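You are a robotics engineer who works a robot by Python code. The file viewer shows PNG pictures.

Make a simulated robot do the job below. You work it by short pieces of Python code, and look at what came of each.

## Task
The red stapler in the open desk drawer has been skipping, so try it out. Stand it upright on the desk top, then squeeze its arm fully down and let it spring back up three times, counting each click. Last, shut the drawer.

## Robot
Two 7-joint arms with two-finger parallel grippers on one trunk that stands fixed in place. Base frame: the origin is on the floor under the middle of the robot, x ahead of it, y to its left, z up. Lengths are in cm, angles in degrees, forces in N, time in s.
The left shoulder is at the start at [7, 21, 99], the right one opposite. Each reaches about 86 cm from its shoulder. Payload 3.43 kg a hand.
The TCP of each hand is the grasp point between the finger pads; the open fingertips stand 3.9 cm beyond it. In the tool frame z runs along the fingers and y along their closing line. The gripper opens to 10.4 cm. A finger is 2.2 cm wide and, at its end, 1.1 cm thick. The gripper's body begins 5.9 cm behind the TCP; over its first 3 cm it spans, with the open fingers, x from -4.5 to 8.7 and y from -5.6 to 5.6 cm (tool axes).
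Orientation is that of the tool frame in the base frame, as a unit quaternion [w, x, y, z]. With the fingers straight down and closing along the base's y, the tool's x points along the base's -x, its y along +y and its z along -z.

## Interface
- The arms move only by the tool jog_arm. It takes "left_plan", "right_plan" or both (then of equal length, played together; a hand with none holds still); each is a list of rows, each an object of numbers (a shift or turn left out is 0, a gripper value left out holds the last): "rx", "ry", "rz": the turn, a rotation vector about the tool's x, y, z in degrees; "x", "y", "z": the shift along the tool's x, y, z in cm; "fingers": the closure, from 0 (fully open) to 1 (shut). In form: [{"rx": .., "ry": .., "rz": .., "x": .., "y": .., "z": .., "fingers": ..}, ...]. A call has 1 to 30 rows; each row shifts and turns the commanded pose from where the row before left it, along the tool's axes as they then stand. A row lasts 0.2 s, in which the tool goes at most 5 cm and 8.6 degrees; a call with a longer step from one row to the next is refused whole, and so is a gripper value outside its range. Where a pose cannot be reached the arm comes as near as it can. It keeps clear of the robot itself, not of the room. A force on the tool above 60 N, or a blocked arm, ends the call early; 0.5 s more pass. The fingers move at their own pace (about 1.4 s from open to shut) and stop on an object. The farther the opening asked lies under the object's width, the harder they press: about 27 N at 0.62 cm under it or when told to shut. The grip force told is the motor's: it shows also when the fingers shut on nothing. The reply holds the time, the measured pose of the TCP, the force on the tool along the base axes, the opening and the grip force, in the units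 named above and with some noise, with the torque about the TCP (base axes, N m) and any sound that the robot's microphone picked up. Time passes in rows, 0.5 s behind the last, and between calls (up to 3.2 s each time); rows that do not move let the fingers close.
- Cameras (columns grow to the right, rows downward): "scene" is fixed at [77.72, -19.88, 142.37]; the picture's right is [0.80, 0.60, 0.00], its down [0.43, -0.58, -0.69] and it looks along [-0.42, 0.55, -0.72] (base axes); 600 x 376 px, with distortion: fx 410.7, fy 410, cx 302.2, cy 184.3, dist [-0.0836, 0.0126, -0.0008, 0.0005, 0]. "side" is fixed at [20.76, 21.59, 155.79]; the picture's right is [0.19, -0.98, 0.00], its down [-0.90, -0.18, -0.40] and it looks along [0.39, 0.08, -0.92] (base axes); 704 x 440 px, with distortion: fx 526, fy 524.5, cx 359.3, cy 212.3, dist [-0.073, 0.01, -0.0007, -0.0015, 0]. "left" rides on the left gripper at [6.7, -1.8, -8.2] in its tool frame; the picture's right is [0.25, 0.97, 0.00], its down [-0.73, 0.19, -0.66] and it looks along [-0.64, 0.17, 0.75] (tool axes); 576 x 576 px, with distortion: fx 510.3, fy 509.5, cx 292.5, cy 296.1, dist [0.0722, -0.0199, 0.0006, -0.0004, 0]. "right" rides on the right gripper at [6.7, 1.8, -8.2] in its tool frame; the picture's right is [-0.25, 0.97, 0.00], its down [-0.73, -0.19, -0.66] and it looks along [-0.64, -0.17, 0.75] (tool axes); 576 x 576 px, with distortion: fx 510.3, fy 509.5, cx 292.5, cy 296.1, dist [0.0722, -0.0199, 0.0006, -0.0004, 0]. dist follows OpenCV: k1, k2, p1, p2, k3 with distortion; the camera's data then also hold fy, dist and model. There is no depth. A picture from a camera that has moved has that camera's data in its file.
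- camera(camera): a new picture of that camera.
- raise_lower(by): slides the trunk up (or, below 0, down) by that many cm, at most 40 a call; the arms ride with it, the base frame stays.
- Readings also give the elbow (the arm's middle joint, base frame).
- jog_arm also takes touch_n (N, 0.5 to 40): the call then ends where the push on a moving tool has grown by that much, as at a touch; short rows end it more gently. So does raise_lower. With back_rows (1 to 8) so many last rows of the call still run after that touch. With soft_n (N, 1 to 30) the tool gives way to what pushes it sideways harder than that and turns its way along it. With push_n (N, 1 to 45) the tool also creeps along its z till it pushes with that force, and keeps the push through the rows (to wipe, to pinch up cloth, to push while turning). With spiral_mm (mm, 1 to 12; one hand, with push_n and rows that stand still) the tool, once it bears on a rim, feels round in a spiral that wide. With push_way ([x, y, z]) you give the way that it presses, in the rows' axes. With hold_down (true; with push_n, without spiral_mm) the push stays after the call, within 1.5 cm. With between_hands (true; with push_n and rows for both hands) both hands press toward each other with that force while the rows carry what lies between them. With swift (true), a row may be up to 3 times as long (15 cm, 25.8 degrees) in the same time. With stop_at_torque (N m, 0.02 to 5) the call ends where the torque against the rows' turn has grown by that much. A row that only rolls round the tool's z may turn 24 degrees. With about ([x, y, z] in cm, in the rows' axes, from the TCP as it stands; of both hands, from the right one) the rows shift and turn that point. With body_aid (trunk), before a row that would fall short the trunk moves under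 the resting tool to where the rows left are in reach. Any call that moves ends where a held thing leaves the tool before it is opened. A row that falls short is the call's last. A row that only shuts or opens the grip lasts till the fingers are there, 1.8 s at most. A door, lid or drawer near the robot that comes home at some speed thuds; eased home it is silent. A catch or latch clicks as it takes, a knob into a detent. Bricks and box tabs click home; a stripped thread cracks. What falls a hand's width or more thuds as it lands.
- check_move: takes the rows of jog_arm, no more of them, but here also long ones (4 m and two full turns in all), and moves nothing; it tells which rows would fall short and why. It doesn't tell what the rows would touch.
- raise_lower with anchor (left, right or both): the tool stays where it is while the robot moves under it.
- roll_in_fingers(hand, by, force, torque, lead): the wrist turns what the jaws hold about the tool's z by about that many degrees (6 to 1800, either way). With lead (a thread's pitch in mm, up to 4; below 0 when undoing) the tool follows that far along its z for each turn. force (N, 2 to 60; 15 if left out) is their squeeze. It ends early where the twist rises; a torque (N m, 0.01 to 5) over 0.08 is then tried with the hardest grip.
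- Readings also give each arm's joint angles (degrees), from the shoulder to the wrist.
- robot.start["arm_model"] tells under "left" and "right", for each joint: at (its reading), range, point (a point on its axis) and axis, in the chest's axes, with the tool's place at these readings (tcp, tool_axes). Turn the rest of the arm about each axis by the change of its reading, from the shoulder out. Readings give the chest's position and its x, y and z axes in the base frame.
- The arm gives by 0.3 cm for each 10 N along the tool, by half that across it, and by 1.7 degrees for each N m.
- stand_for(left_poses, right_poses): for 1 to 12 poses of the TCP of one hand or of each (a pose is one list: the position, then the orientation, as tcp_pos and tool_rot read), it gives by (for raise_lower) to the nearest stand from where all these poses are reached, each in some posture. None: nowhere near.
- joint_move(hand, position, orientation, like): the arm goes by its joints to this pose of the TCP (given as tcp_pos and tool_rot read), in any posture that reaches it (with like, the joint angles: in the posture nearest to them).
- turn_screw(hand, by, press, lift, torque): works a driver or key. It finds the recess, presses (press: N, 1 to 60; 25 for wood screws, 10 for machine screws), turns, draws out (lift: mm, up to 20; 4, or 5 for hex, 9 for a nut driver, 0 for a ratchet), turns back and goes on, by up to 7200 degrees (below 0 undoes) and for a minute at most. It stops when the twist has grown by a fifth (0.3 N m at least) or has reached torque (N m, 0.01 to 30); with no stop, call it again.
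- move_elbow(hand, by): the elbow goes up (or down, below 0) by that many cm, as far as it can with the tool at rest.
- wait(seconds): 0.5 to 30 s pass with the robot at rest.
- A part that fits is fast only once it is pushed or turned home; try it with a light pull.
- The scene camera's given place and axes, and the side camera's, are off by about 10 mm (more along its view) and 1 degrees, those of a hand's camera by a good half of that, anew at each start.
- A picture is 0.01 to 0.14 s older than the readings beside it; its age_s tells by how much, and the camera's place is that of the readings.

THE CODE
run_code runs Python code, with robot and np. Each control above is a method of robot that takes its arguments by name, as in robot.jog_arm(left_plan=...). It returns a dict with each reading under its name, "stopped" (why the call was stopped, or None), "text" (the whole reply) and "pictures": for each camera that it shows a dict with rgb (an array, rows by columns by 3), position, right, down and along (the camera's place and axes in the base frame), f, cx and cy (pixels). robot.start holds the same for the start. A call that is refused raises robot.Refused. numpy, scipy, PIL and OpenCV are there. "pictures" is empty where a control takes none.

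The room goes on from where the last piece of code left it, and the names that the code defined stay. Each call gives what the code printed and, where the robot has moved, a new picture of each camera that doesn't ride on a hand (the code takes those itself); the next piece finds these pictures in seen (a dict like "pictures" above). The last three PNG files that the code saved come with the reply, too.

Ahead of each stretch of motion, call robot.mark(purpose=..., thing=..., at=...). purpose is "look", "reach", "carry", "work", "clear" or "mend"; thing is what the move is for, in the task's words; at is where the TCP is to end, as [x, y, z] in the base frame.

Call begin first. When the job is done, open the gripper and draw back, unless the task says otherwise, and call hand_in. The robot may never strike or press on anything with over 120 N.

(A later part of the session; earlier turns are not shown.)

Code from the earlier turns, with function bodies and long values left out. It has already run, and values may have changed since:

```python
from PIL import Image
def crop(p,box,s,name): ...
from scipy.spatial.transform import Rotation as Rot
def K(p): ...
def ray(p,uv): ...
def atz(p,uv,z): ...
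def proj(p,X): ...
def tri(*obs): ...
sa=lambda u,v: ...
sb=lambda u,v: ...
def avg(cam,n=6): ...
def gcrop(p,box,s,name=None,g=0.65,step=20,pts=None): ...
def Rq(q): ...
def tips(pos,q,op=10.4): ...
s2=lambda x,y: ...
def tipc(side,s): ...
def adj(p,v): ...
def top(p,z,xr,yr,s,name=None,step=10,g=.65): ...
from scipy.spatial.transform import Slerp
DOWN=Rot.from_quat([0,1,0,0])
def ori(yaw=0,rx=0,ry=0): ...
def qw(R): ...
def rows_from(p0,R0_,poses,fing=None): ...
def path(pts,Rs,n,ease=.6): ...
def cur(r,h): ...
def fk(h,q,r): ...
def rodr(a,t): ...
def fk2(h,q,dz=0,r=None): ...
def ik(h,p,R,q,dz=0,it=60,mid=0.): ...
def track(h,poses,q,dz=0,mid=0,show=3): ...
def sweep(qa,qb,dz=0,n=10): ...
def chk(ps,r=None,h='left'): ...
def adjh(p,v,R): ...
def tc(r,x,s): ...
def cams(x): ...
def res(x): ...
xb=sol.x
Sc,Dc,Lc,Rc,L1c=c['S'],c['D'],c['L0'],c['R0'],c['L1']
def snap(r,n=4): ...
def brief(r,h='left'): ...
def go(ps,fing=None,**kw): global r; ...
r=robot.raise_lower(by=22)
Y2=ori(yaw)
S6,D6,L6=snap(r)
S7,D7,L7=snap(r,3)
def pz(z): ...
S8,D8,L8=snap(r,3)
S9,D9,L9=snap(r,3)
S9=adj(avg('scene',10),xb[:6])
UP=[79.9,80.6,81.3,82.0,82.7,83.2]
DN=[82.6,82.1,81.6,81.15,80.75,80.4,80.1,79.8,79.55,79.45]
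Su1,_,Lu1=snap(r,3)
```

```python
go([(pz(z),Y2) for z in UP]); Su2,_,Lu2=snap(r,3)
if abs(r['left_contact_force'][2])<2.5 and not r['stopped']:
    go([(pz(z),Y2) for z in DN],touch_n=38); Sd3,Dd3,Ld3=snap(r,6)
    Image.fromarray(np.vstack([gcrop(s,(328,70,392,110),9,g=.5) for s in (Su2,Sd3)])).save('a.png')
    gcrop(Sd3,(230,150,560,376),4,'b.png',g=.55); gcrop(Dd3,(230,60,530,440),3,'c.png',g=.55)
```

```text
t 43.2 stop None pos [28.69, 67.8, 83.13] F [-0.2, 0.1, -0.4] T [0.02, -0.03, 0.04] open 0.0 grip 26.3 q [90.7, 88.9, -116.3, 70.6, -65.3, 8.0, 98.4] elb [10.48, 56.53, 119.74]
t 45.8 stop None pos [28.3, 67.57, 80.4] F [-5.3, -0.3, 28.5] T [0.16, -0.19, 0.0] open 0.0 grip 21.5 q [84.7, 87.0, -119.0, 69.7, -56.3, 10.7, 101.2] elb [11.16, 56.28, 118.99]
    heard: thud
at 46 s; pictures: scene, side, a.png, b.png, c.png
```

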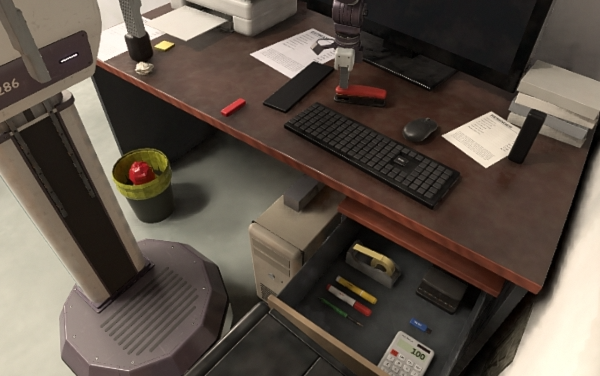

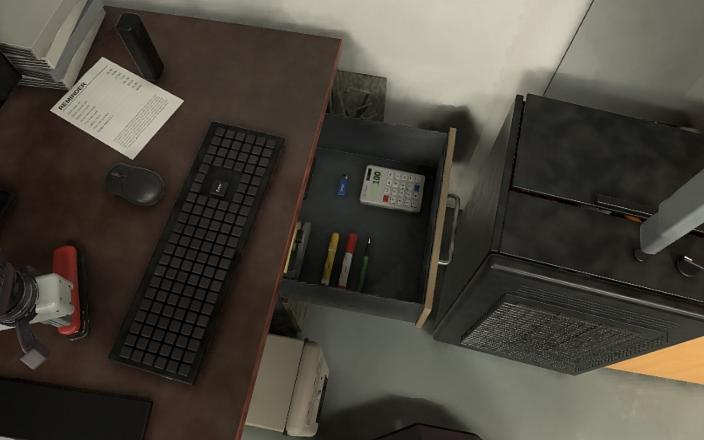

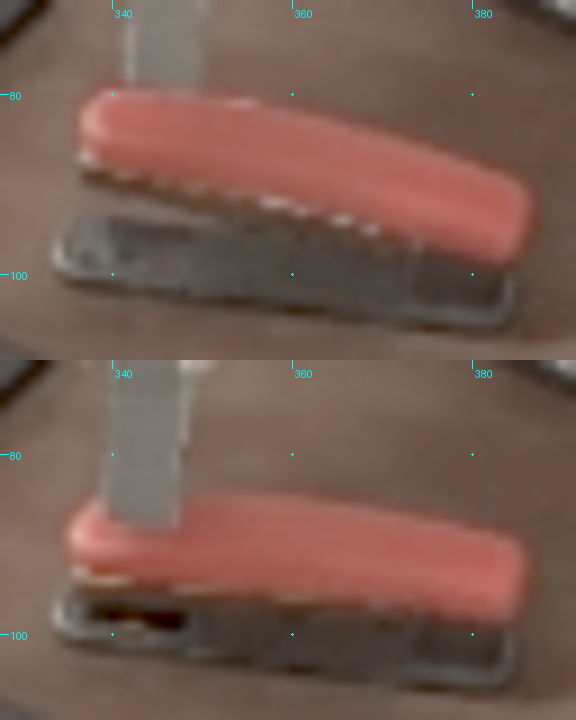

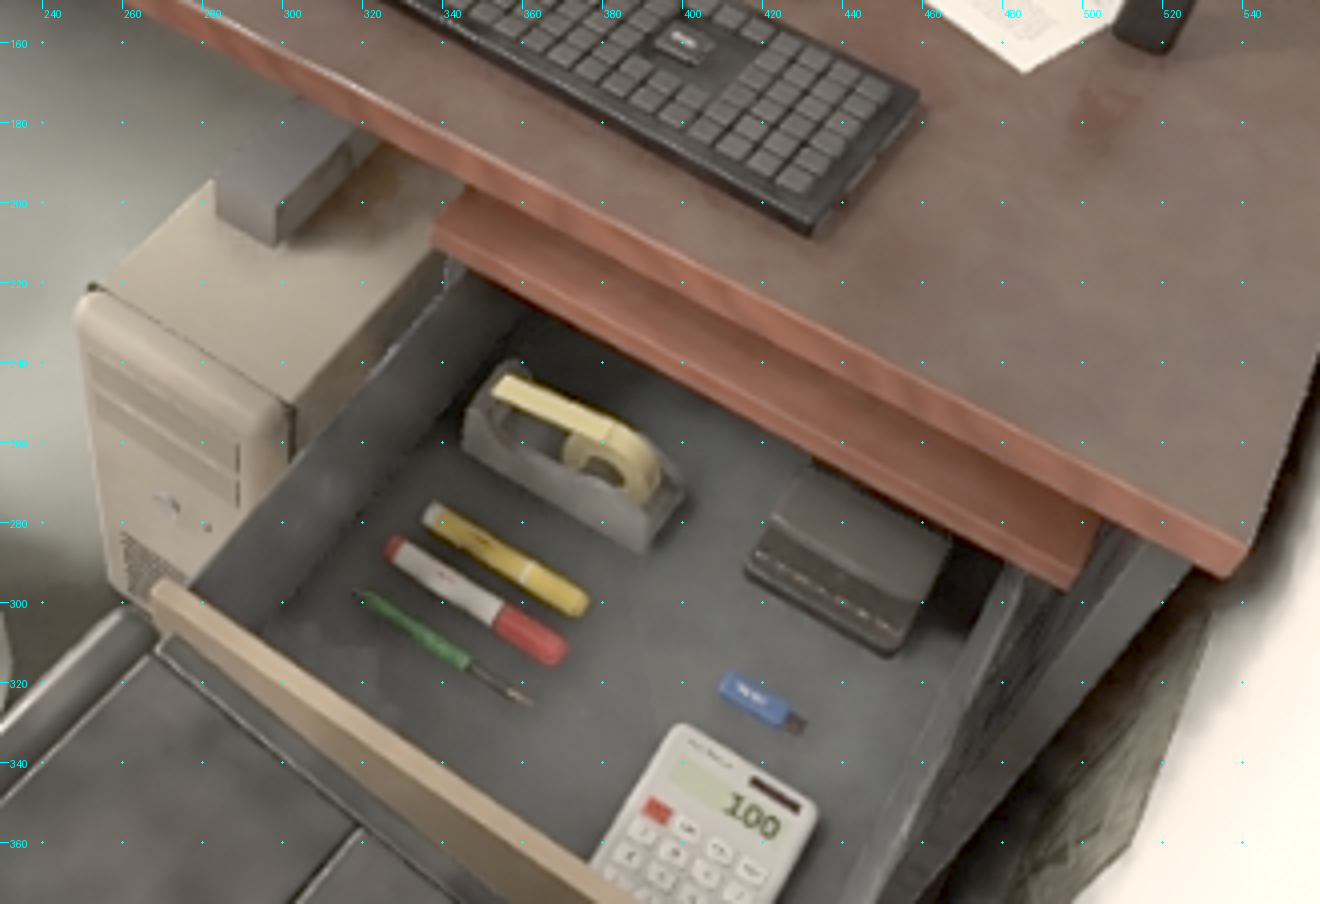

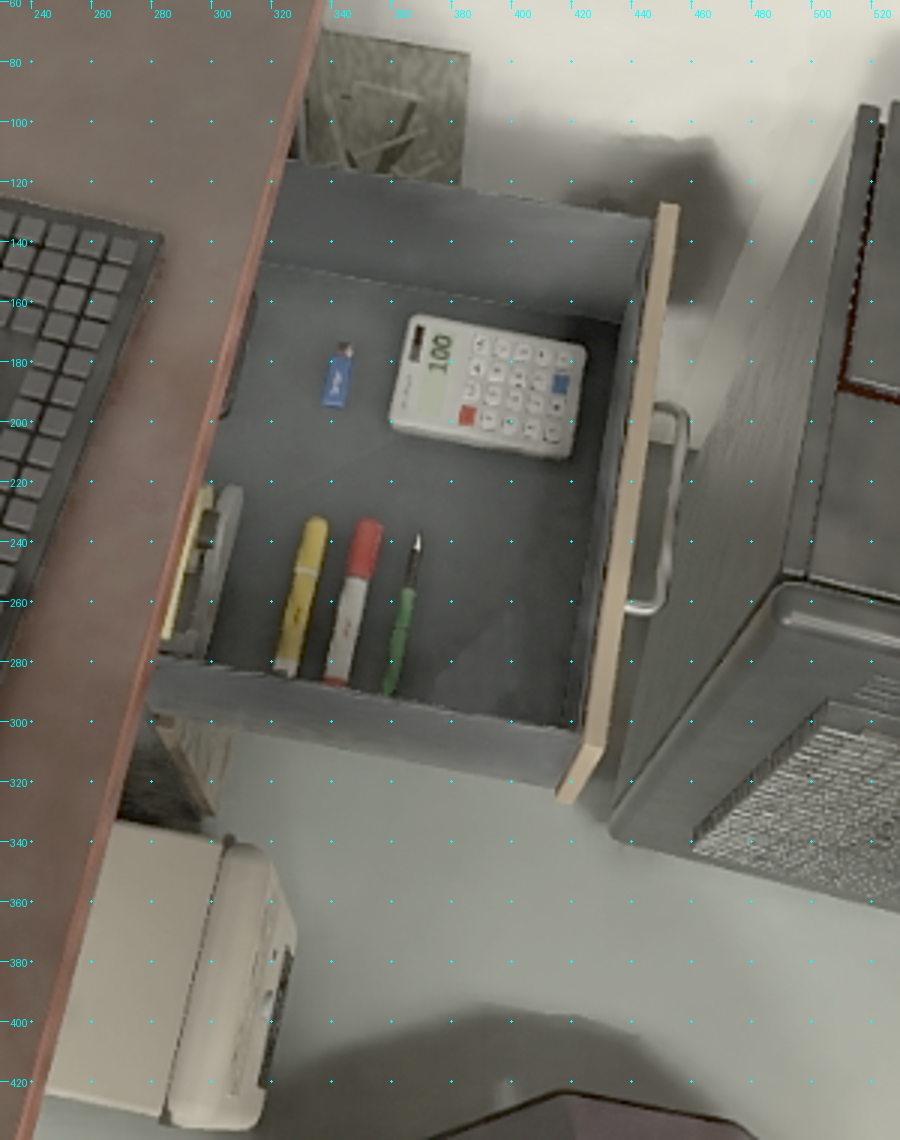

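```python
for z in (57,58,59,60,61,62): print(z,atz(Sc,(337.5,208),z),atz(Sc,(498.5,291.5),z))
for z in (0,5,10,20): print('cab bottom',z,atz(Dc,(433,338),z), 'panel bottom',atz(Dc,(300,331),z))
for z in (38,40,42): print('front bottom',atz(Dc,(418,326.5),z))
print('pc',tri((Sc,(302,251)),(Dc,(305.5,339))),tri((Sc,(252.5,221)),(Dc,(284.5,431))))
print('cab corner',tri((Rc,(417,148)),(Dc,(491,266))),[atz(Dc,uv,73) for uv in [(488,257),(491,250),(516,95),(600,292)]],[atz(Rc,uv,72) for uv in [(425,150),(100,200)]],atz(Sc,(259,302),72),atz(Sc,(184,375),72))
print('tray',tri((Rc,(340,105)),(Dc,(505.5,293))),[atz(Rc,(339,86),z) for z in (55,60,65)],[atz(Dc,(461,343),z) for z in (15,25,35)])
print('handle',tri((Dc,(449.5,260)),(Rc,(427,113))),tri((Dc,(457,197)),(Rc,(435,219))))
print(r['text'])
```

```text
57 [43.18 44.47 57.  ] [87.74 45.6  57.  ]
58 [43.6 43.7 58. ] [87.63 44.82 58.  ]
59 [44.01 42.93 59.  ] [87.52 44.04 59.  ]
60 [44.43 42.17 60.  ] [87.41 43.26 60.  ]
61 [44.84 41.4  61.  ] [87.29 42.48 61.  ]
62 [45.26 40.64 62.  ] [87.18 41.71 62.  ]
cab bottom 0 [51.81  4.39  0.  ] panel bottom [46.35 43.21  0.  ]
cab bottom 5 [50.81  4.94  5.  ] panel bottom [45.53 42.51  5.  ]
cab bottom 10 [49.82  5.49 10.  ] panel bottom [44.71 41.82 10.  ]
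cab bottom 20 [47.84  6.59 20.  ] panel bottom [43.08 40.43 20.  ]
front bottom [46.18 12.26 38.  ]
front bottom [45.75 12.42 40.  ]
front bottom [45.32 12.58 42.  ]
pc (array([37.96, 35.72, 42.24]), [0.08, 0.08]) (array([19.01, 35.6 , 42.09]), [0.17, 0.17])
cab corner (array([50.88,  4.62, 72.84]), [0.02, 0.02]) [array([52.31,  5.29, 73.  ]), array([53.65,  4.91, 73.  ]), array([86.17,  2.98, 73.  ]), array([ 49.77, -13.64,  73.  ])] [array([51.62,  5.33, 72.  ]), array([ 49.28, -22.07,  72.  ])] [50.5   4.89 72.  ] [ 49.38 -12.85  72.  ]
tray (array([49.94, -0.62, 62.63]), [0.0, 0.0]) [array([50.87, -0.4 , 55.  ]), array([49.15, -0.39, 60.  ]), array([47.42, -0.38, 65.  ])] [array([48.9 , -1.48, 15.  ]), array([46.91,  0.16, 25.  ]), array([44.92,  1.8 , 35.  ])]
handle (array([58.3 ,  8.93, 50.72]), [0.26, 0.26]) (array([73.88,  8.99, 49.61]), [0.13, 0.13])
time_s: 45.8
left_tcp_pos: [28.3, 67.57, 80.4]
left_tool_rot: [0.008, -0.217, 0.976, 0.004]
left_contact_force: [-5.3, -0.3, 28.5]
left_torque: [0.16, -0.19, 0.0]
left_opening: 0.0
left_grip_force: 21.5
left_joint angles: [84.7, 87.0, -119.0, 69.7, -56.3, 10.7, 101.2]
left_elbow: [11.16, 56.28, 118.99]
right_tcp_pos: [37.61, -2.35, 124.85]
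right_tool_rot: [-0.001, 0.0, 1.0, 0.0]
right_contact_force: [0.2, -0.6, -0.5]
right_torque: [-0.02, 0.01, 0.0]
right_opening: 10.38
right_grip_force: 0.0
right_joint angles: [150.9, 10.4, -107.3, 105.2, -66.9, 56.3, -172.6]
right_elbow: [25.01, -24.2, 151.34]
left joints allow a turn about the tool's z of: [270.0, -70.0]
trunk travel left (down, up): [-70.3, 23.7]
chest position: [0.0, -0.12, 120.93]
chest axes: [[1.0, 0.0002, -0.0001], [-0.0002, 1.0, 0.0013], [0.0001, -0.0013, 1.0]]
heard: thud
at 46 s; pictures: none, as the robot has not moved
```

```python
def boxpts(xr,yr,zr,n=5): return np.array([[a,b,c_] for a in np.linspace(*xr,n) for b in np.linspace(*yr,n+3) for c_ in np.linspace(*zr,n)])
HP=np.r_[boxpts((-3.2,3.2),(-5.6,5.6),(-11.5,-5.9)),boxpts((-4.5,0),(-1,5.6),(-13,-6.5)),boxpts((5.5,10),(-3.8,0),(-13,-7))]
HS=[([0,0,-13],4.2),([0,0,-16],4.5),([0,0,-20.2],7)]
def obst(d): return {'cab':([50,-40,0],[87,5.5,74.5]),'tray':([47.5,-35,10],[51,.5,64]),'top':([-70,38.6,70.5],[93,115,74]),'board':([44,41.6,57.8],[88,100,61]),'side':([44.5,41.6,0],[47,100,58]),'pc':([19,31,0],[38.5,80,47]),'front':([45.5,11.9+d,40],[86.6,13.6+d,57.9]),'wall':([46.3,13+d,41],[47.7,60+d,57.3]),'handle':([57.3,8.3+d,49],[74.8,12+d,51.5]),'kb':([23,43,74],[68,61,77])}
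def sd(P,b):
    q=np.maximum(np.array(b[0])-P,P-np.array(b[1])); return np.linalg.norm(np.maximum(q,0),axis=-1)+np.minimum(q.max(-1),0)
def clear(p,R,d):
    P=p+R.apply(HP); o={}
    for k,b in obst(d).items(): o[k]=min(sd(P,b).min(),min(sd(p+R.apply(c_),b)-rr for c_,rr in HS))
    k=min(o,key=o.get); return round(float(o[k]),1),k
def att(az,pitch,roll): return Rot.from_euler('z',az,degrees=True)*Rot.from_euler('y',-pitch,degrees=True)*Rot.from_euler('z',roll,degrees=True)*DOWN
FT=np.array([[a,b,c_] for a in(-1.1,1.1) for b,c_ in((-1.1,3.6),(1.1,3.6),(-.6,3.9),(.6,3.9),(-1.5,1.2),(1.5,1.2))])
def tcp_for(cx,cz,yface,R):
    p=np.array([cx,0,cz])-R.apply([0,0,3.7]); p[1]+=yface-(p+R.apply(FT))[:,1].max(); return p
out=[]
for cx in (49,50,51,53):
  for az in range(0,61,10):
    for pitch in (20,30,40,50,60):
      for roll in range(-180,180,15):
        R=att(az,pitch,roll); a=clear(tcp_for(cx,54.5,11.0,R),R,0); b=clear(tcp_for(cx,54.5,41.5,R),R,29.6)
        out.append((min(a[0],b[0]),cx,az,pitch,roll,a,b))
for cx in (49,50,51,53):
    for o in sorted([o for o in out if o[1]==cx],reverse=True)[:8]: print(o)
    print(' small roll:')
    for o in sorted([o for o in out if o[1]==cx and -75<=o[4]<=30],reverse=True)[:5]: print(o)
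```

```text
(2.7, 49, 30, 60, -60, (3.6, 'tray'), (2.7, 'top'))
(2.7, 49, 30, 60, -75, (3.6, 'tray'), (2.7, 'top'))
(2.6, 49, 30, 60, -45, (3.3, 'tray'), (2.6, 'top'))
(2.5, 49, 30, 60, -90, (2.9, 'tray'), (2.5, 'top'))
(2.4, 49, 30, 60, 15, (2.4, 'tray'), (2.7, 'top'))
(2.4, 49, 30, 60, -30, (2.5, 'tray'), (2.4, 'top'))
(2.3, 49, 30, 60, 150, (2.5, 'tray'), (2.3, 'top'))
(2.3, 49, 30, 60, 30, (2.3, 'tray'), (2.7, 'top'))
 small roll:
(2.7, 49, 30, 60, -60, (3.6, 'tray'), (2.7, 'top'))
(2.7, 49, 30, 60, -75, (3.6, 'tray'), (2.7, 'top'))
(2.6, 49, 30, 60, -45, (3.3, 'tray'), (2.6, 'top'))
(2.4, 49, 30, 60, 15, (2.4, 'tray'), (2.7, 'top'))
(2.4, 49, 30, 60, -30, (2.5, 'tray'), (2.4, 'top'))
(2.6, 50, 30, 60, -60, (2.7, 'tray'), (2.6, 'board'))
(2.5, 50, 30, 60, -75, (2.8, 'tray'), (2.5, 'board'))
(2.3, 50, 30, 60, -45, (2.3, 'tray'), (2.5, 'board'))
(2.3, 50, 30, 60, -90, (2.3, 'tray'), (2.5, 'top'))
(1.5, 50, 30, 60, 150, (1.5, 'tray'), (2.3, 'top'))
(1.5, 50, 30, 60, 15, (1.5, 'tray'), (2.7, 'top'))
(1.5, 50, 30, 60, -30, (1.5, 'tray'), (2.4, 'top'))
(1.4, 50, 30, 60, 135, (1.4, 'tray'), (2.5, 'board'))
 small roll:
(2.6, 50, 30, 60, -60, (2.7, 'tray'), (2.6, 'board'))
(2.5, 50, 30, 60, -75, (2.8, 'tray'), (2.5, 'board'))
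(2.3, 50, 30, 60, -45, (2.3, 'tray'), (2.5, 'board'))
(1.5, 50, 30, 60, 15, (1.5, 'tray'), (2.7, 'top'))
(1.5, 50, 30, 60, -30, (1.5, 'tray'), (2.4, 'top'))
(1.8, 51, 30, 60, -60, (1.8, 'tray'), (1.9, 'board'))
(1.8, 51, 30, 60, -75, (1.9, 'tray'), (1.8, 'board'))
(1.8, 51, 30, 60, -90, (1.8, 'tray'), (2.2, 'board'))
(1.3, 51, 30, 60, -45, (1.3, 'tray'), (1.8, 'board'))
(0.8, 51, 30, 60, 15, (0.8, 'tray'), (1.9, 'board'))
(0.7, 51, 30, 60, 0, (0.7, 'tray'), (1.8, 'board'))
(0.7, 51, 30, 60, -105, (0.7, 'tray'), (2.4, 'top'))
(0.7, 51, 30, 50, -60, (1.7, 'tray'), (0.7, 'top'))
 small roll:
(1.8, 51, 30, 60, -60, (1.8, 'tray'), (1.9, 'board'))
(1.8, 51, 30, 60, -75, (1.9, 'tray'), (1.8, 'board'))
(1.3, 51, 30, 60, -45, (1.3, 'tray'), (1.8, 'board'))
(0.8, 51, 30, 60, 15, (0.8, 'tray'), (1.9, 'board'))
(0.7, 51, 30, 60, 0, (0.7, 'tray'), (1.8, 'board'))
(0.4, 53, 30, 60, -75, (0.4, 'cab'), (1.6, 'board'))
(0.3, 53, 30, 60, -60, (0.3, 'tray'), (1.0, 'board'))
(-0.0, 53, 30, 60, -90, (-0.0, 'cab'), (2.1, 'board'))
(-0.1, 53, 30, 60, 0, (-0.1, 'tray'), (0.4, 'board'))
(-0.1, 53, 30, 60, -105, (-0.1, 'cab'), (1.4, 'board'))
(-0.1, 53, 30, 50, -60, (-0.1, 'tray'), (0.7, 'top'))
(-0.1, 53, 20, 60, 45, (0.6, 'tray'), (-0.1, 'top'))
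(-0.1, 53, 20, 60, 30, (0.2, 'tray'), (-0.1, 'top'))
 small roll:
(0.4, 53, 30, 60, -75, (0.4, 'cab'), (1.6, 'board'))
(0.3, 53, 30, 60, -60, (0.3, 'tray'), (1.0, 'board'))
(-0.1, 53, 30, 60, 0, (-0.1, 'tray'), (0.4, 'board'))
(-0.1, 53, 30, 50, -60, (-0.1, 'tray'), (0.7, 'top'))
(-0.1, 53, 20, 60, 30, (0.2, 'tray'), (-0.1, 'top'))
at 46 s; pictures: none, as the robot has not moved
```

```python
qn=np.array(r['left_joint angles'])
def plan(cx,cz,a0,a1,n1=26):
    Ra,Rb=att(*a0),att(*a1); pa=tcp_for(cx,cz,11.0,Ra)
    sl=Slerp([0,1],Rot.concatenate([Y2,Ra]))
    top_=pz(83.2)
    appr=path([top_,top_+[1.2,-4,3.6],[36,42,87],[42.5,20,77],pa+[-1,1.2,9],pa],[Y2,Y2,sl(.2),sl(.75),Ra,Ra],n1)
    s2_=Slerp([0,1],Rot.concatenate([Ra,Rb]))
    def at(y): R=s2_(np.clip((y-11)/28,0,1)); return tcp_for(cx,cz,y,R),R
    return appr,at
for a0,a1 in [((20,52,0),(50,58,0)),((20,52,-30),(50,58,-30)),((20,52,-60),(50,58,-60)),((20,45,-60),(55,55,-80)),((20,52,25),(50,58,25))]:
    appr,at=plan(50,54.5,a0,a1); ys=np.linspace(11,42.5,9); push=[at(y) for y in ys]
    print(a0,a1,'appr',min(clear(p,R,0) for p,R in appr),'tips',min(min(sd(p+R.apply(FT),b).min() for b in obst(0).values()) for p,R in appr).round(1),'push',[clear(p,R,max(0,y-11.9)) for (p,R),y in zip(push,ys)])
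    print('  ',chk([(pz(83.2),Y2)]+appr[1::2]+push,r))
    track('left',appr+push,qn,22,mid=2,show=9)
```

```text
(20, 52, 0) (50, 58, 0) appr (2.2, 'tray') tips 0.8 push [(2.2, 'tray'), (3.0, 'cab'), (5.0, 'front'), (5.2, 'front'), (5.3, 'front'), (5.6, 'front'), (5.8, 'front'), (6.0, 'front'), (3.1, 'board')]
   left hand would fall short: row 8, 9, 10, 11, 12 (row 8: joint 7 at its end (1 is at the shoulder); short by 9.1 cm and 10.0 degrees; another posture of the arm reaches the last pose; with body_aid the robot looks for a place from which the rows are in reach)
[34. 49. 87.] [ 61.  88. -75. 115. -72. -12. 139.] e0.00 elb [ 11.  56. 120.] j5 [ 32.  49. 114.]
[38. 36. 86.] [ 59.  70. -73. 132. -84. -34. 172.] e0.11 elb [ 20.  53. 114.] j5 [ 34.  35. 112.]
[39. 32. 84.] [ 49.  64. -67. 132. -84. -44. 172.] e1.51 elb [ 22.  52. 110.] j5 [ 34.  33. 109.]
[40. 28. 82.] [ 42.  56. -65. 130. -84. -57. 172.] e2.26 elb [ 23.  49. 106.] j5 [ 34.  29. 105.]
[41. 24. 80.] [ 38.  47. -66. 125. -84. -71. 172.] e2.36 elb [ 24.  45. 101.] j5 [ 34.  25. 101.]
[45. 14. 72.] [ 42.  28. -90. 105. -47. -91. 152.] e0.00 elb [29. 35. 97.] j5 [34. 14. 91.]
[47.  9. 57.] [  32.    6. -113.   53.   32.  -66.  101.] e0.00 elb [25. 22. 90.] j5 [29.  9. 72.]
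[48. 39. 56.] [ 19.  20. -71.  40.  42. -48.  88.] e0.00 elb [19. 30. 89.] j5 [30. 26. 70.]
(20, 52, -30) (50, 58, -30) appr (2.5, 'tray') tips 0.8 push [(2.5, 'tray'), (4.3, 'cab'), (4.7, 'cab'), (5.1, 'front'), (5.3, 'front'), (5.5, 'front'), (5.6, 'front'), (5.3, 'pc'), (2.9, 'board')]
   left hand would fall short: row 8, 9, 10, 11, 12 (row 8: joint 5, 7 at its end (1 is at the shoulder); short by 7.1 cm and 9.0 degrees; another posture of the arm reaches the last pose; with body_aid the robot looks for a place from which the rows are in reach)
[34. 49. 87.] [ 61.  87. -75. 115. -74. -14. 137.] e0.00 elb [ 12.  56. 119.] j5 [ 32.  48. 114.]
[39. 32. 84.] [ 70.  59. -94. 132. -84. -43. 172.] e1.12 elb [ 27.  50. 114.] j5 [ 35.  30. 110.]
[40. 28. 82.] [ 65.  52. -94. 129. -84. -53. 172.] e2.13 elb [ 29.  47. 111.] j5 [ 36.  26. 106.]
[41. 24. 80.] [ 60.  44. -95. 124. -84. -64. 172.] e2.66 elb [ 31.  43. 107.] j5 [ 36.  22. 102.]
[42. 20. 77.] [ 57.  36. -98. 117. -84. -73. 172.] e2.76 elb [ 32.  39. 104.] j5 [36. 18. 98.]
[44. 17. 75.] [ 54.  28. -99. 108. -84. -80. 172.] e2.41 elb [ 33.  35. 101.] j5 [36. 14. 95.]
[45. 14. 72.] [ 37.  25. -78. 102. -68. -95. 137.] e0.00 elb [27. 33. 95.] j5 [36. 13. 91.]
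[47.  9. 57.] [  38.    5. -122.   56.   13.  -70.   94.] e0.00 elb [28. 22. 92.] j5 [31.  9. 74.]
[48. 39. 56.] [ 24.  24. -85.  43.  34. -56.  73.] e0.00 elb [21. 33. 90.] j5 [31. 28. 70.]
(20, 52, -60) (50, 58, -60) appr (3.5, 'cab') tips 0.8 push [(3.5, 'cab'), (4.8, 'front'), (5.0, 'front'), (5.2, 'front'), (5.4, 'front'), (5.6, 'front'), (5.8, 'front'), (6.0, 'board'), (3.1, 'board')]
   left hand would fall short: row 8, 9, 10, 11, 12 (row 8: joint 5, 7 at its end (1 is at the shoulder); short by 4.9 cm and 8.0 degrees; another posture of the arm reaches the last pose; with body_aid the robot looks for a place from which the rows are in reach)
[34. 49. 87.] [ 62.  86. -76. 115. -77. -15. 135.] e0.00 elb [ 12.  56. 119.] j5 [ 33.  48. 114.]
[39. 32. 84.] [  84.   51. -113.  132.  -84.  -42.  172.] e0.64 elb [ 31.  47. 117.] j5 [ 36.  26. 109.]
[40. 28. 82.] [  80.   42. -115.  128.  -84.  -49.  172.] e1.70 elb [ 35.  43. 115.] j5 [ 36.  22. 106.]
[41. 24. 80.] [  77.   33. -119.  123.  -84.  -55.  172.] e2.36 elb [ 37.  38. 112.] j5 [ 37.  18. 103.]
[42. 20. 77.] [  74.   23. -123.  115.  -84.  -60.  172.] e2.65 elb [ 39.  33. 110.] j5 [37. 13. 99.]
[44. 17. 75.] [  71.   14. -126.  107.  -84.  -62.  172.] e2.44 elb [ 40.  27. 108.] j5 [36.  9. 95.]
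[45. 14. 72.] [  68.    6. -129.   97.  -84.  -64.  172.] e1.83 elb [ 39.  23. 106.] j5 [36.  5. 92.]
[45. 12. 70.] [  64.   -1. -133.   88.  -84.  -65.  172.] e0.83 elb [ 38.  18. 104.] j5 [35.  2. 88.]
[47.  9. 57.] [  42.    3. -127.   56.   -4.  -71.   84.] e0.00 elb [30. 20. 93.] j5 [33.  8. 75.]
[48. 39. 56.] [ 30.  26. -99.  47.  21. -63.  63.] e0.00 elb [23. 34. 92.] j5 [32. 29. 72.]
(20, 45, -60) (55, 55, -80) appr (2.6, 'cab') tips 0.8 push [(2.6, 'cab'), (4.0, 'cab'), (5.0, 'front'), (5.2, 'front'), (5.5, 'front'), (5.7, 'front'), (6.0, 'front'), (6.3, 'front'), (3.4, 'board')]
   left hand would fall short: row 8, 9, 10 (row 8: joint 5, 7 at its end (1 is at the shoulder); short by 1.3 cm and 2.0 degrees; another posture of the arm reaches the last pose; with body_aid the robot looks for a place from which the rows are in reach)
[34. 49. 87.] [ 62.  86. -76. 115. -77. -14. 134.] e0.00 elb [ 12.  56. 119.] j5 [ 33.  48. 114.]
[40. 28. 82.] [  81.   42. -114.  128.  -84.  -45.  172.] e0.76 elb [ 35.  43. 115.] j5 [ 37.  22. 107.]
[41. 24. 80.] [  78.   33. -118.  123.  -84.  -51.  172.] e1.25 elb [ 37.  38. 113.] j5 [ 37.  18. 103.]
[42. 20. 77.] [  75.   23. -122.  116.  -84.  -55.  172.] e1.37 elb [ 39.  33. 111.] j5 [ 37.  13. 100.]
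[44. 17. 75.] [  73.   15. -125.  108.  -84.  -57.  172.] e1.06 elb [ 40.  28. 109.] j5 [37.  9. 97.]
[45. 14. 72.] [  70.    7. -128.  100.  -84.  -59.  172.] e0.38 elb [ 40.  23. 107.] j5 [36.  5. 94.]
[48.  9. 57.] [  42.    8. -117.   62.   -5.  -68.   77.] e0.00 elb [30. 23. 94.] j5 [34.  9. 77.]
[48. 39. 57.] [ 33.  27. -97.  49.   7. -65.  54.] e0.00 elb [25. 34. 93.] j5 [35. 29. 74.]
(20, 52, 25) (50, 58, 25) appr (2.4, 'tray') tips 0.8 push [(2.4, 'tray'), (3.5, 'cab'), (4.7, 'cab'), (5.2, 'front'), (5.4, 'front'), (5.6, 'front'), (5.8, 'front'), (6.1, 'front'), (3.6, 'board')]
   left hand would fall short: row 7, 8, 9, 10, 11, 12, 13 (row 7: joint 7 at its end (1 is at the shoulder); short by 0.9 cm and 1.0 degrees; another posture of the arm reaches the last pose; with body_aid the robot looks for a place from which the rows are in reach)
[34. 49. 87.] [ 60.  89. -75. 115. -70. -11. 142.] e0.00 elb [ 11.  56. 120.] j5 [ 31.  49. 114.]
[38. 36. 86.] [ 40.  71. -50. 131. -84. -33. 172.] e0.52 elb [ 17.  54. 112.] j5 [ 33.  37. 112.]
[39. 32. 84.] [ 29.  63. -42. 132. -84. -45. 172.] e1.81 elb [ 18.  52. 107.] j5 [ 32.  35. 109.]
[40. 28. 82.] [ 23.  54. -40. 130. -84. -60. 172.] e2.23 elb [ 18.  48. 101.] j5 [ 33.  31. 104.]
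[41. 24. 80.] [ 20.  43. -42. 126. -84. -75. 172.] e1.79 elb [19. 44. 96.] j5 [ 33.  27. 100.]
[45. 14. 72.] [  47.   30. -100.  107.  -30.  -90.  165.] e0.00 elb [30. 36. 99.] j5 [33. 15. 90.]
[47.  9. 57.] [  25.    4. -100.   48.   44.  -57.  107.] e0.00 elb [21. 21. 88.] j5 [27.  8. 71.]
[48. 39. 56.] [ 16.  16. -58.  38.  46. -39. 101.] e0.00 elb [18. 28. 88.] j5 [30. 25. 69.]
at 46 s; pictures: scene, side
```

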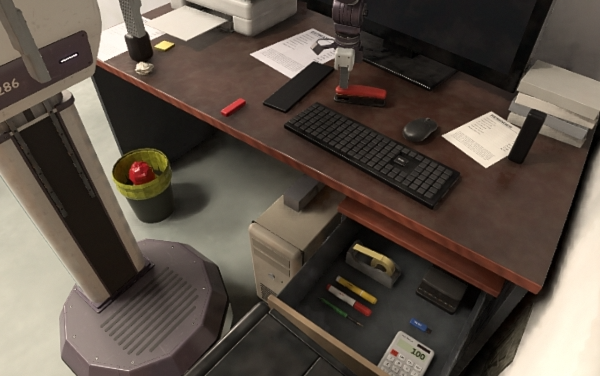

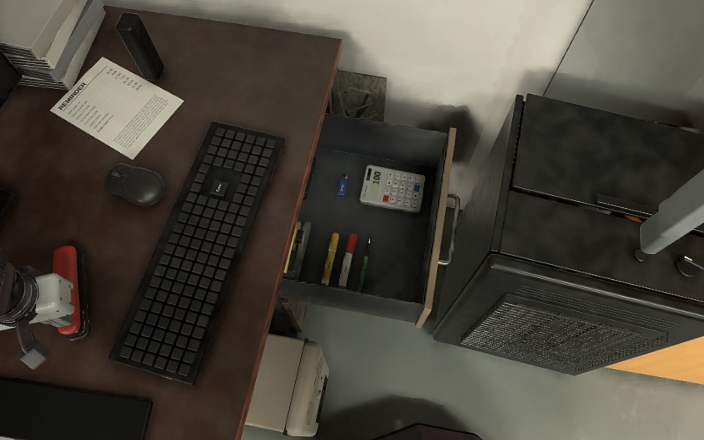

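```python
a0,a1=(20,52,-60),(50,58,-60)
_,at=plan(50.3,54.3,a0,a1); pa,Ra=at(10.8); top_=pz(83.2)
appr=path([top_,top_+[2,-3.5,3],[42,43,86.5],[46,23,76],pa+[-.6,2.5,9],pa],[Y2,att(22,0,0),att(20,0,-25),att(20,14,-50),att(20,38,-60),Ra],27,.7)
ys=np.linspace(11,42.5,12); push=[at(y) for y in ys]
print(chk([(pz(83.2),Y2)]+appr,r)); print(chk([(pz(83.2),Y2)]+appr[::2]+push,r))
rw=rows_from(top_,Y2,appr); print(max(np.linalg.norm([w['x'],w['y'],w['z']]) for w in rw),max(np.linalg.norm([w['rx'],w['ry'],w['rz']]) for w in rw))
for p,R in appr: print(p.round(1),clear(p,R,0),min((round(float(sd(p+R.apply(FT),b).min()),1),k) for k,b in obst(0).items()))
print([clear(p,R,max(0,y-11.9)) for (p,R),y in zip(push,ys)])
track('left',appr+push,qn,22,mid=2,show=4)
```

```text
every row is in reach
every row is in reach
4.90851447113279 6.283580290413755
[29.  67.1 83.8] (12.7, 'kb') (5.6, 'kb')
[29.4 66.5 84.5] (13.4, 'kb') (5.6, 'kb')
[29.8 65.7 85.3] (14.2, 'kb') (5.7, 'kb')
[30.4 64.6 86.1] (15.0, 'kb') (5.8, 'kb')
[31.4 62.9 86.2] (15.1, 'kb') (5.4, 'kb')
[32.5 61.  86.3] (15.2, 'kb') (5.4, 'kb')
[34.  58.6 86.4] (15.3, 'kb') (5.5, 'kb')
[35.7 55.8 86.4] (15.3, 'kb') (5.5, 'kb')
[37.6 52.7 86.5] (15.4, 'kb') (5.6, 'kb')
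[39.5 49.1 86.5] (15.4, 'kb') (5.6, 'kb')
[41.3 45.  86.5] (15.4, 'kb') (5.6, 'kb')
[42.7 40.5 86.2] (15.1, 'kb') (5.6, 'kb')
[43.8 36.1 84.6] (13.7, 'kb') (6.8, 'kb')
[44.7 31.9 82.2] (12.4, 'kb') (6.9, 'top')
[45.3 27.9 79.5] (12.5, 'kb') (9.2, 'top')
[45.9 24.1 76.8] (12.4, 'top') (12.6, 'top')
[46.2 20.5 74.3] (10.7, 'cab') (13.0, 'wall')
[46.5 17.1 72. ] (7.7, 'cab') (10.3, 'cab')
[46.6 14.2 69.7] (5.6, 'cab') (7.6, 'cab')
[46.8 12.  67.4] (4.1, 'cab') (5.5, 'cab')
[47.  10.6 65. ] (3.6, 'cab') (3.4, 'front')
[47.2  9.7 62.9] (3.3, 'cab') (1.7, 'front')
[47.3  9.1 61.1] (3.1, 'cab') (0.8, 'front')
[47.4  8.8 59.6] (3.1, 'cab') (0.7, 'front')
[47.4  8.6 58.4] (3.1, 'cab') (0.9, 'front')
[47.5  8.4 57.5] (3.1, 'cab') (1.0, 'front')
[47.6  8.3 56.6] (3.2, 'cab') (1.1, 'front')
[(3.3, 'cab'), (4.3, 'cab'), (4.5, 'front'), (4.7, 'front'), (4.8, 'front'), (5.0, 'front'), (5.2, 'front'), (5.4, 'front'), (5.5, 'front'), (5.7, 'front'), (5.0, 'board'), (2.8, 'board')]
[30. 65. 86.] [ 73.  89. -91.  77. -73.   4. 101.] e0.00 elb [ 10.  56. 120.] j5 [ 31.  64. 114.]
[36. 56. 86.] [ 67.  83. -80.  91. -78.  -3. 108.] e0.00 elb [ 14.  56. 119.] j5 [ 36.  56. 114.]
[43. 41. 86.] [ 75.  66. -85. 104. -82. -10. 119.] e0.00 elb [ 23.  52. 117.] j5 [ 43.  41. 114.]
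[46. 24. 77.] [ 68.  42. -97. 106. -71. -34. 122.] e0.00 elb [ 33.  43. 110.] j5 [ 44.  24. 103.]
[47. 12. 67.] [ 50.  21. -96.  90. -55. -71. 105.] e0.00 elb [33. 31. 99.] j5 [40. 11. 90.]
[47.  9. 60.] [  46.    9. -120.   69.  -11.  -74.   84.] e0.00 elb [31. 24. 95.] j5 [34.  9. 79.]
[48.  9. 57.] [  39.    5. -122.   55.   10.  -70.   68.] e0.00 elb [28. 21. 92.] j5 [32.  9. 74.]
[48. 19. 56.] [  34.   14. -113.   55.   25.  -70.   57.] e0.00 elb [26. 27. 91.] j5 [31. 16. 72.]
[48. 31. 56.] [ 28.  20. -98.  48.  32. -65.  48.] e0.00 elb [23. 30. 90.] j5 [31. 22. 71.]
[48. 39. 56.] [ 24.  23. -86.  42.  32. -56.  46.] e0.00 elb [21. 32. 90.] j5 [31. 28. 71.]
at 46 s; pictures: scene, side
```

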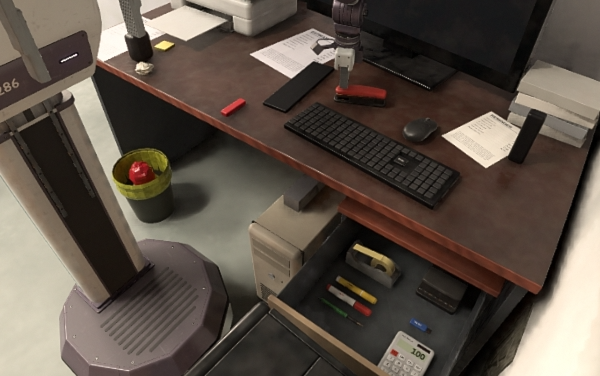

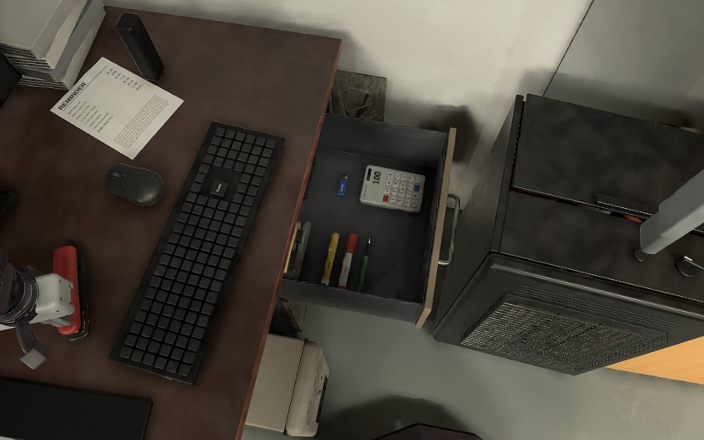

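```python
pa,Ra=at(10.4)
appr=path([top_,top_+[2,-3.5,3],[42,43,86.5],[45.5,22,75.5],pa+[-1.6,1.2,8],pa],[Y2,att(22,0,0),att(20,0,-25),att(20,14,-50),att(20,40,-60),Ra],28,.7)
t=chk([(top_,Y2)]+appr,r); print(t,min(clear(p,R,0) for p,R in appr),min(min(sd(p+R.apply(FT),b).min() for b in obst(0).values()) for p,R in appr))
go([(pz(z),Y2) for z in UP])
if t.startswith('every') and not r['stopped']:
    robot.mark(purpose='reach',thing='desk drawer',at=[float(a) for a in pa])
    go(appr)
Sa,Da,La=snap(r)
gcrop(La,(0,0,576,576),1.2,'a.png',step=40);gcrop(Sa,(180,60,420,376),3,'b.png');gcrop(Da,(320,220,540,440),4,'c.png')
```

```text
every row is in reach (3.0, 'cab') 1.3765819384123699
t 47.4 stop None pos [28.6, 67.7, 83.2] F [-0.3, 0.0, -1.0] T [-0.03, 0.01, -0.03] open 0.0 grip 26.6 q [89.0, 89.1, -114.4, 70.7, -65.5, 7.9, 98.4] elb [10.22, 56.36, 119.63]
t 54.1 stop None pos [47.56, 8.01, 56.51] F [0.3, 0.9, 0.8] T [0.01, 0.01, 0.01] open 0.0 grip 26.6 q [46.3, -5.0, -136.6, 51.6, -31.4, -66.1, 116.7] elb [30.78, 15.87, 94.86]
at 54 s; pictures: scene, side, a.png, b.png, c.png
```

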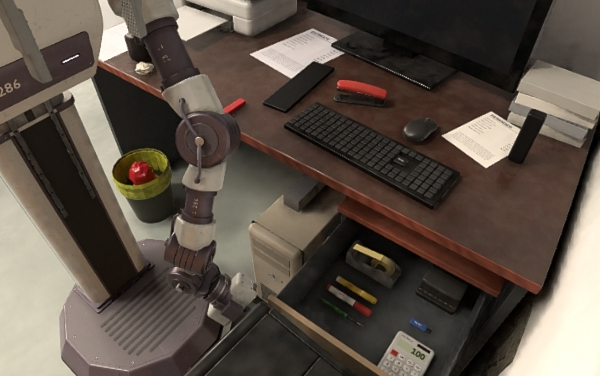

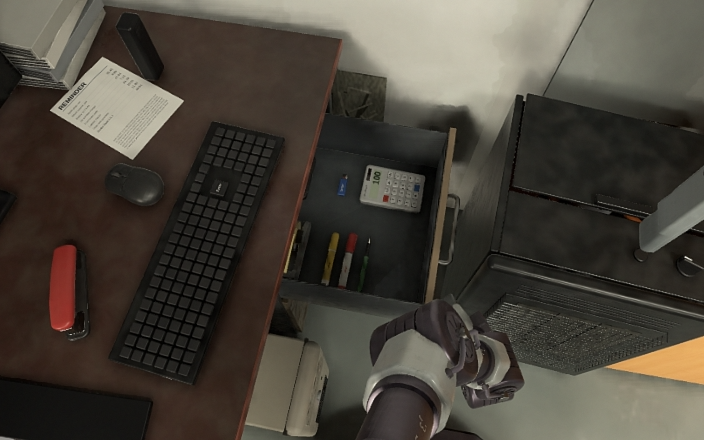

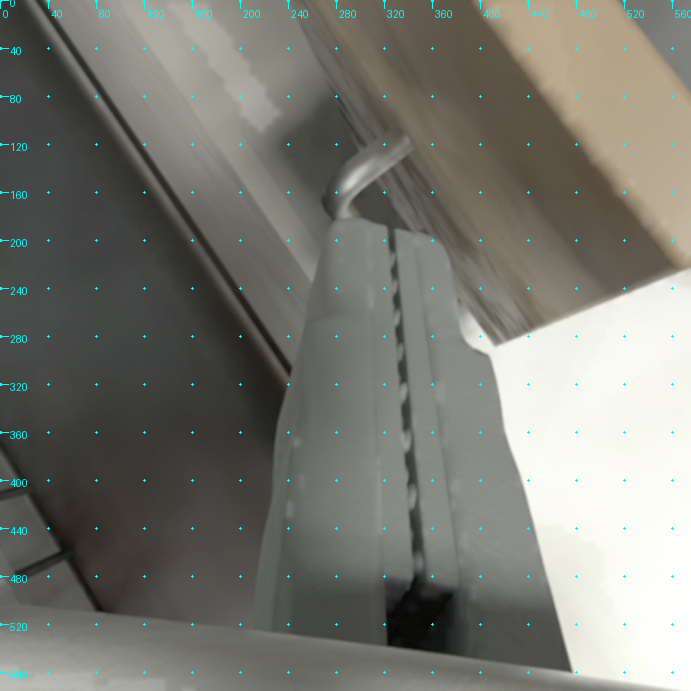

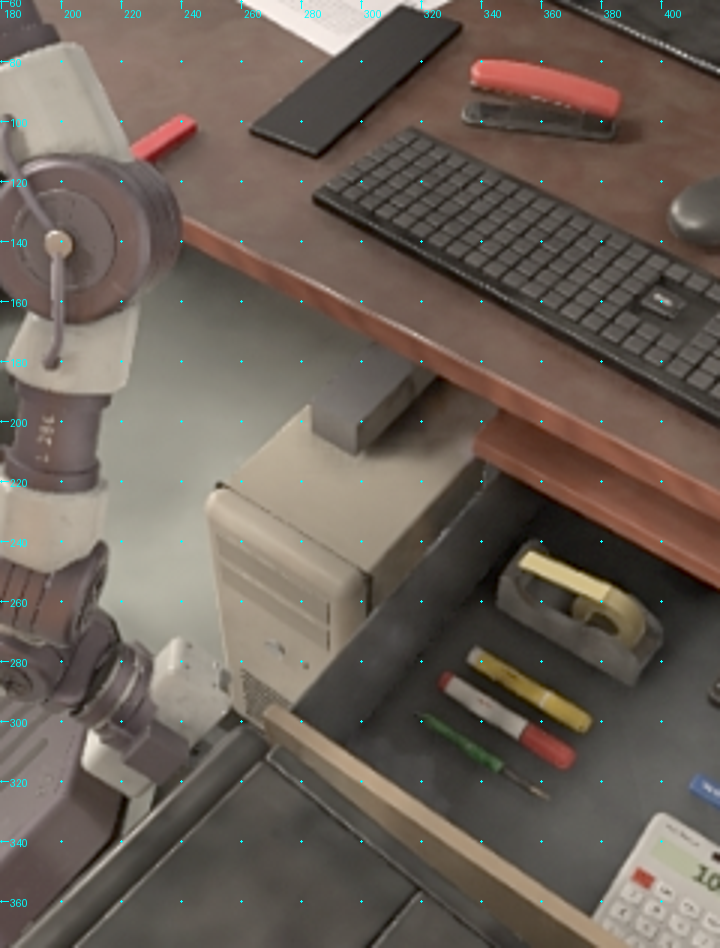

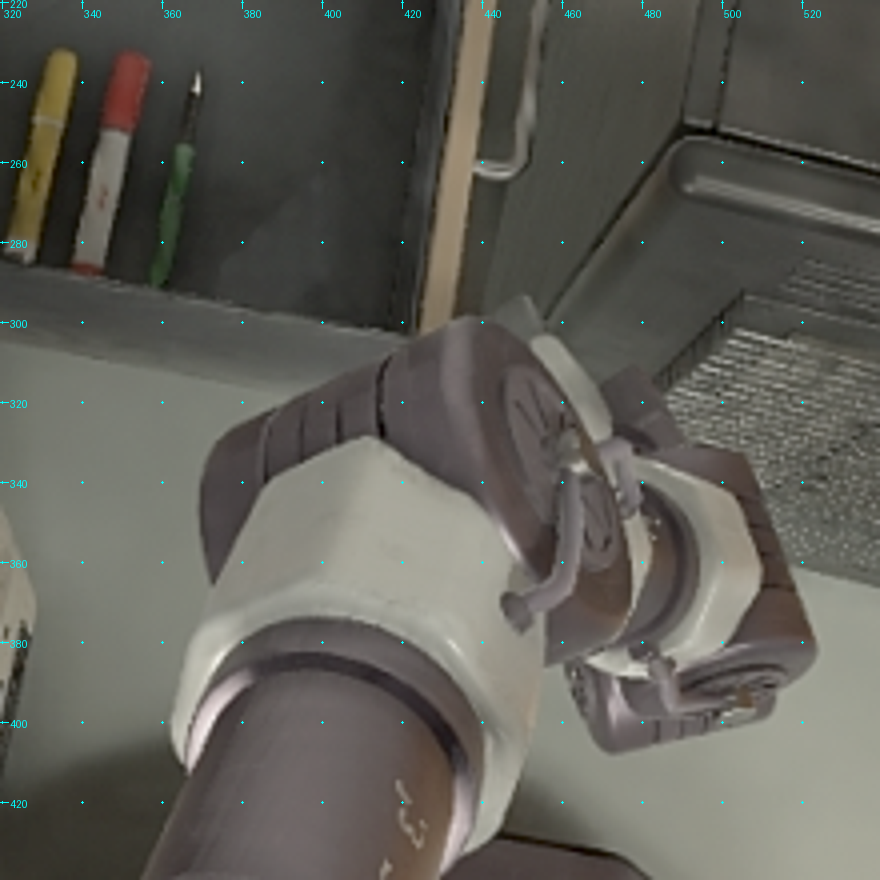

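```python
tt=np.arange(1,29)/28; tt=tt-.65*np.sin(2*np.pi*tt)/(2*np.pi)
push=[at(10.4+(37.5-10.4)*k) for k in tt]
t=chk(push+[at(40),at(42.5)],r); print(t)
if t.startswith('every'):
    robot.mark(purpose='work',thing='desk drawer',at=[float(a) for a in at(40.6)[0]])
    go(push)
Sb,Db,Lb=snap(r)
gcrop(Lb,(0,0,576,576),1.2,'a.png',step=40);gcrop(Sb,(260,150,560,376),4,'b.png')
```

```text
every row is in reach
t 60.0 stop None pos [48.22, 34.42, 56.09] F [-1.2, -2.2, 1.1] T [0.02, 0.03, 0.01] open 0.0 grip 26.6 q [43.9, 17.2, -124.7, 48.6, -26.4, -65.8, 119.6] elb [29.63, 29.47, 94.54]
at 60 s; pictures: scene, side, a.png, b.png
```

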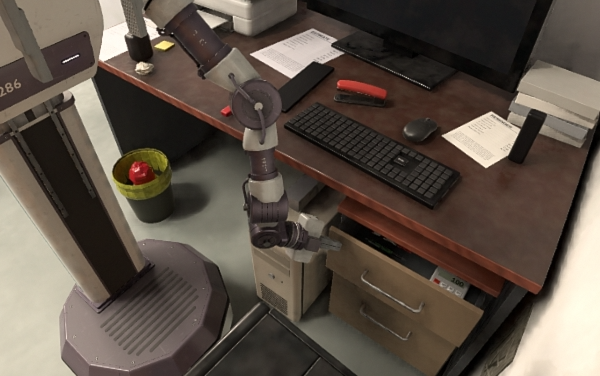

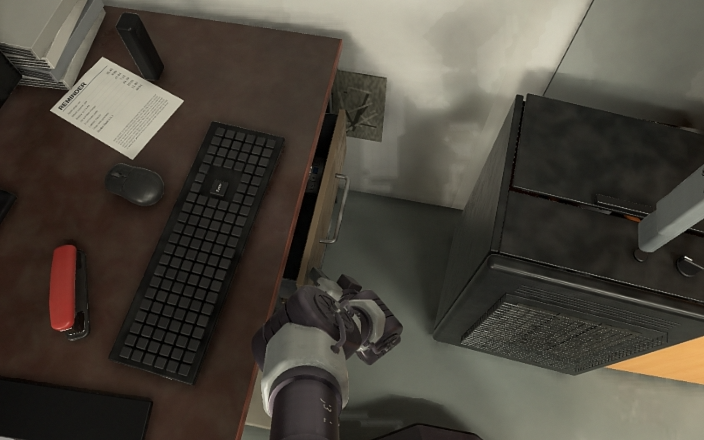

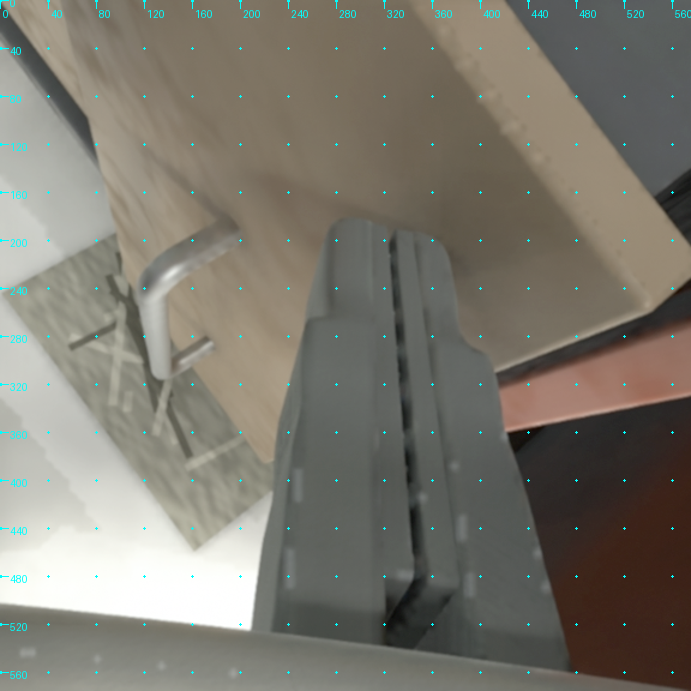

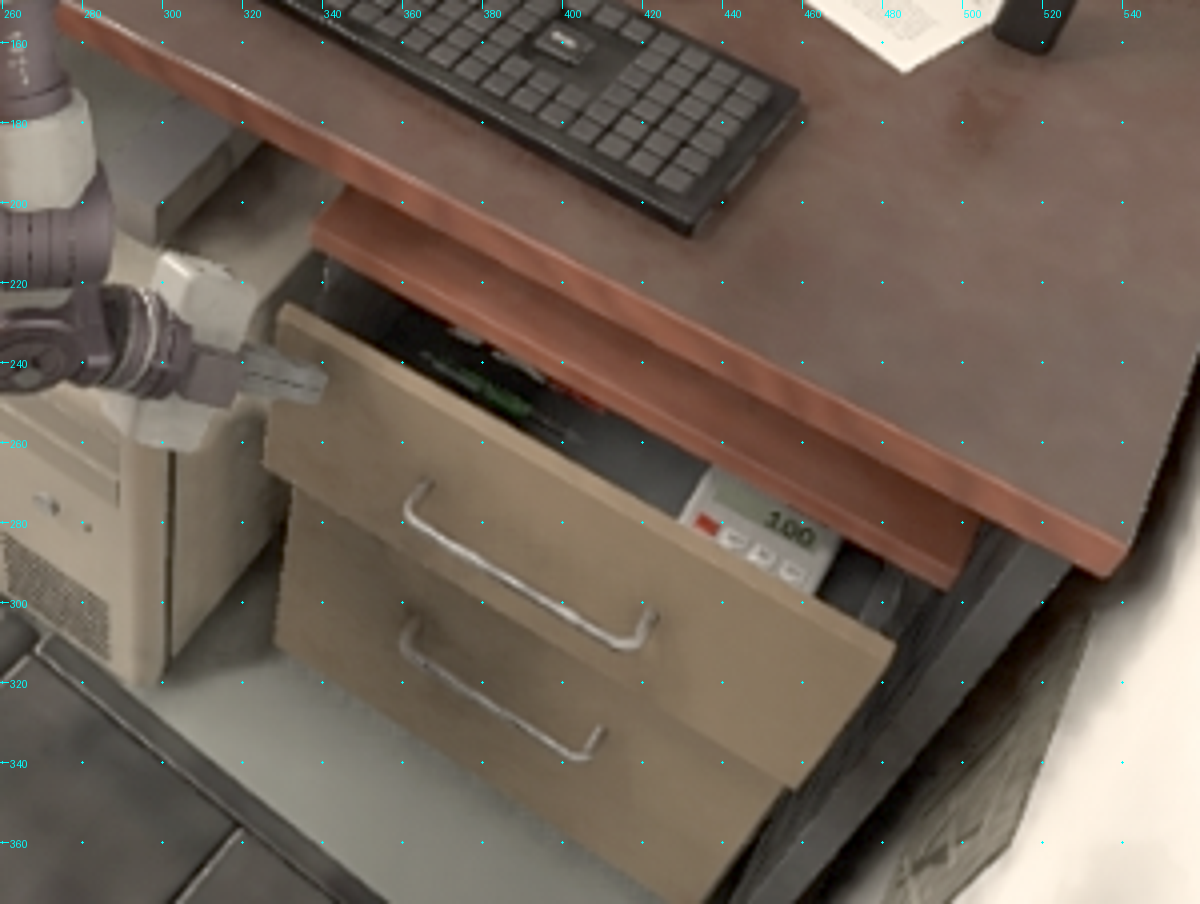

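```python
print(atz(Sb,(329,228),57.8),atz(Sb,(481,314),57.8),[clear(*at(y),y-11.9) for y in (42,43,44,44.5)])
track('left',[at(y) for y in (40,42,44.5)],np.array(r['left_joint angles']),22,show=1)
ys=[38,38.6,39.2,39.8,40.4,40.9]+list(np.arange(41.3,44.6,.25))
go([at(y) for y in ys],touch_n=12)
Sb,Db,Lb=snap(r)
gcrop(Lb,(0,0,576,576),1.2,'a.png',step=40);gcrop(Sb,(260,150,560,376),4,'b.png')
```

```text
[45.51 36.83 57.8 ] [86.3  37.04 57.8 ] [(3.1, 'board'), (2.5, 'board'), (1.9, 'board'), (1.5, 'board')]
[48. 37. 56.] [  43.   18. -125.   45.  -25.  -63.  119.] e0.00 elb [29. 29. 95.] j5 [38. 24. 74.]
[48. 39. 56.] [  44.   19. -127.   45.  -24.  -61.  119.] e0.00 elb [29. 30. 95.] j5 [38. 26. 74.]
[48. 41. 56.] [  44.   21. -129.   44.  -21.  -59.  119.] e0.00 elb [29. 31. 95.] j5 [37. 28. 74.]
t 64.1 stop stopped in row 17 (left hand): the force on the tool changed by as much as was asked; the commanded pose now lies on the row's line, as far along as the tool got pos [48.33, 39.55, 56.18] F [1.4, -3.8, 0.7] T [-0.02, 0.04, -0.01] open 0.0 grip 26.4 q [44.4, 20.7, -127.9, 46.9, -23.3, -61.2, 120.0] elb [29.24, 31.71, 95.1]
    heard: thud
    stopped in row 17 (left hand): the force on the tool changed by as much as was asked; the commanded pose now lies on the row's line, as far along as the tool got
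at 64 s; pictures: scene, side, a.png, b.png
```

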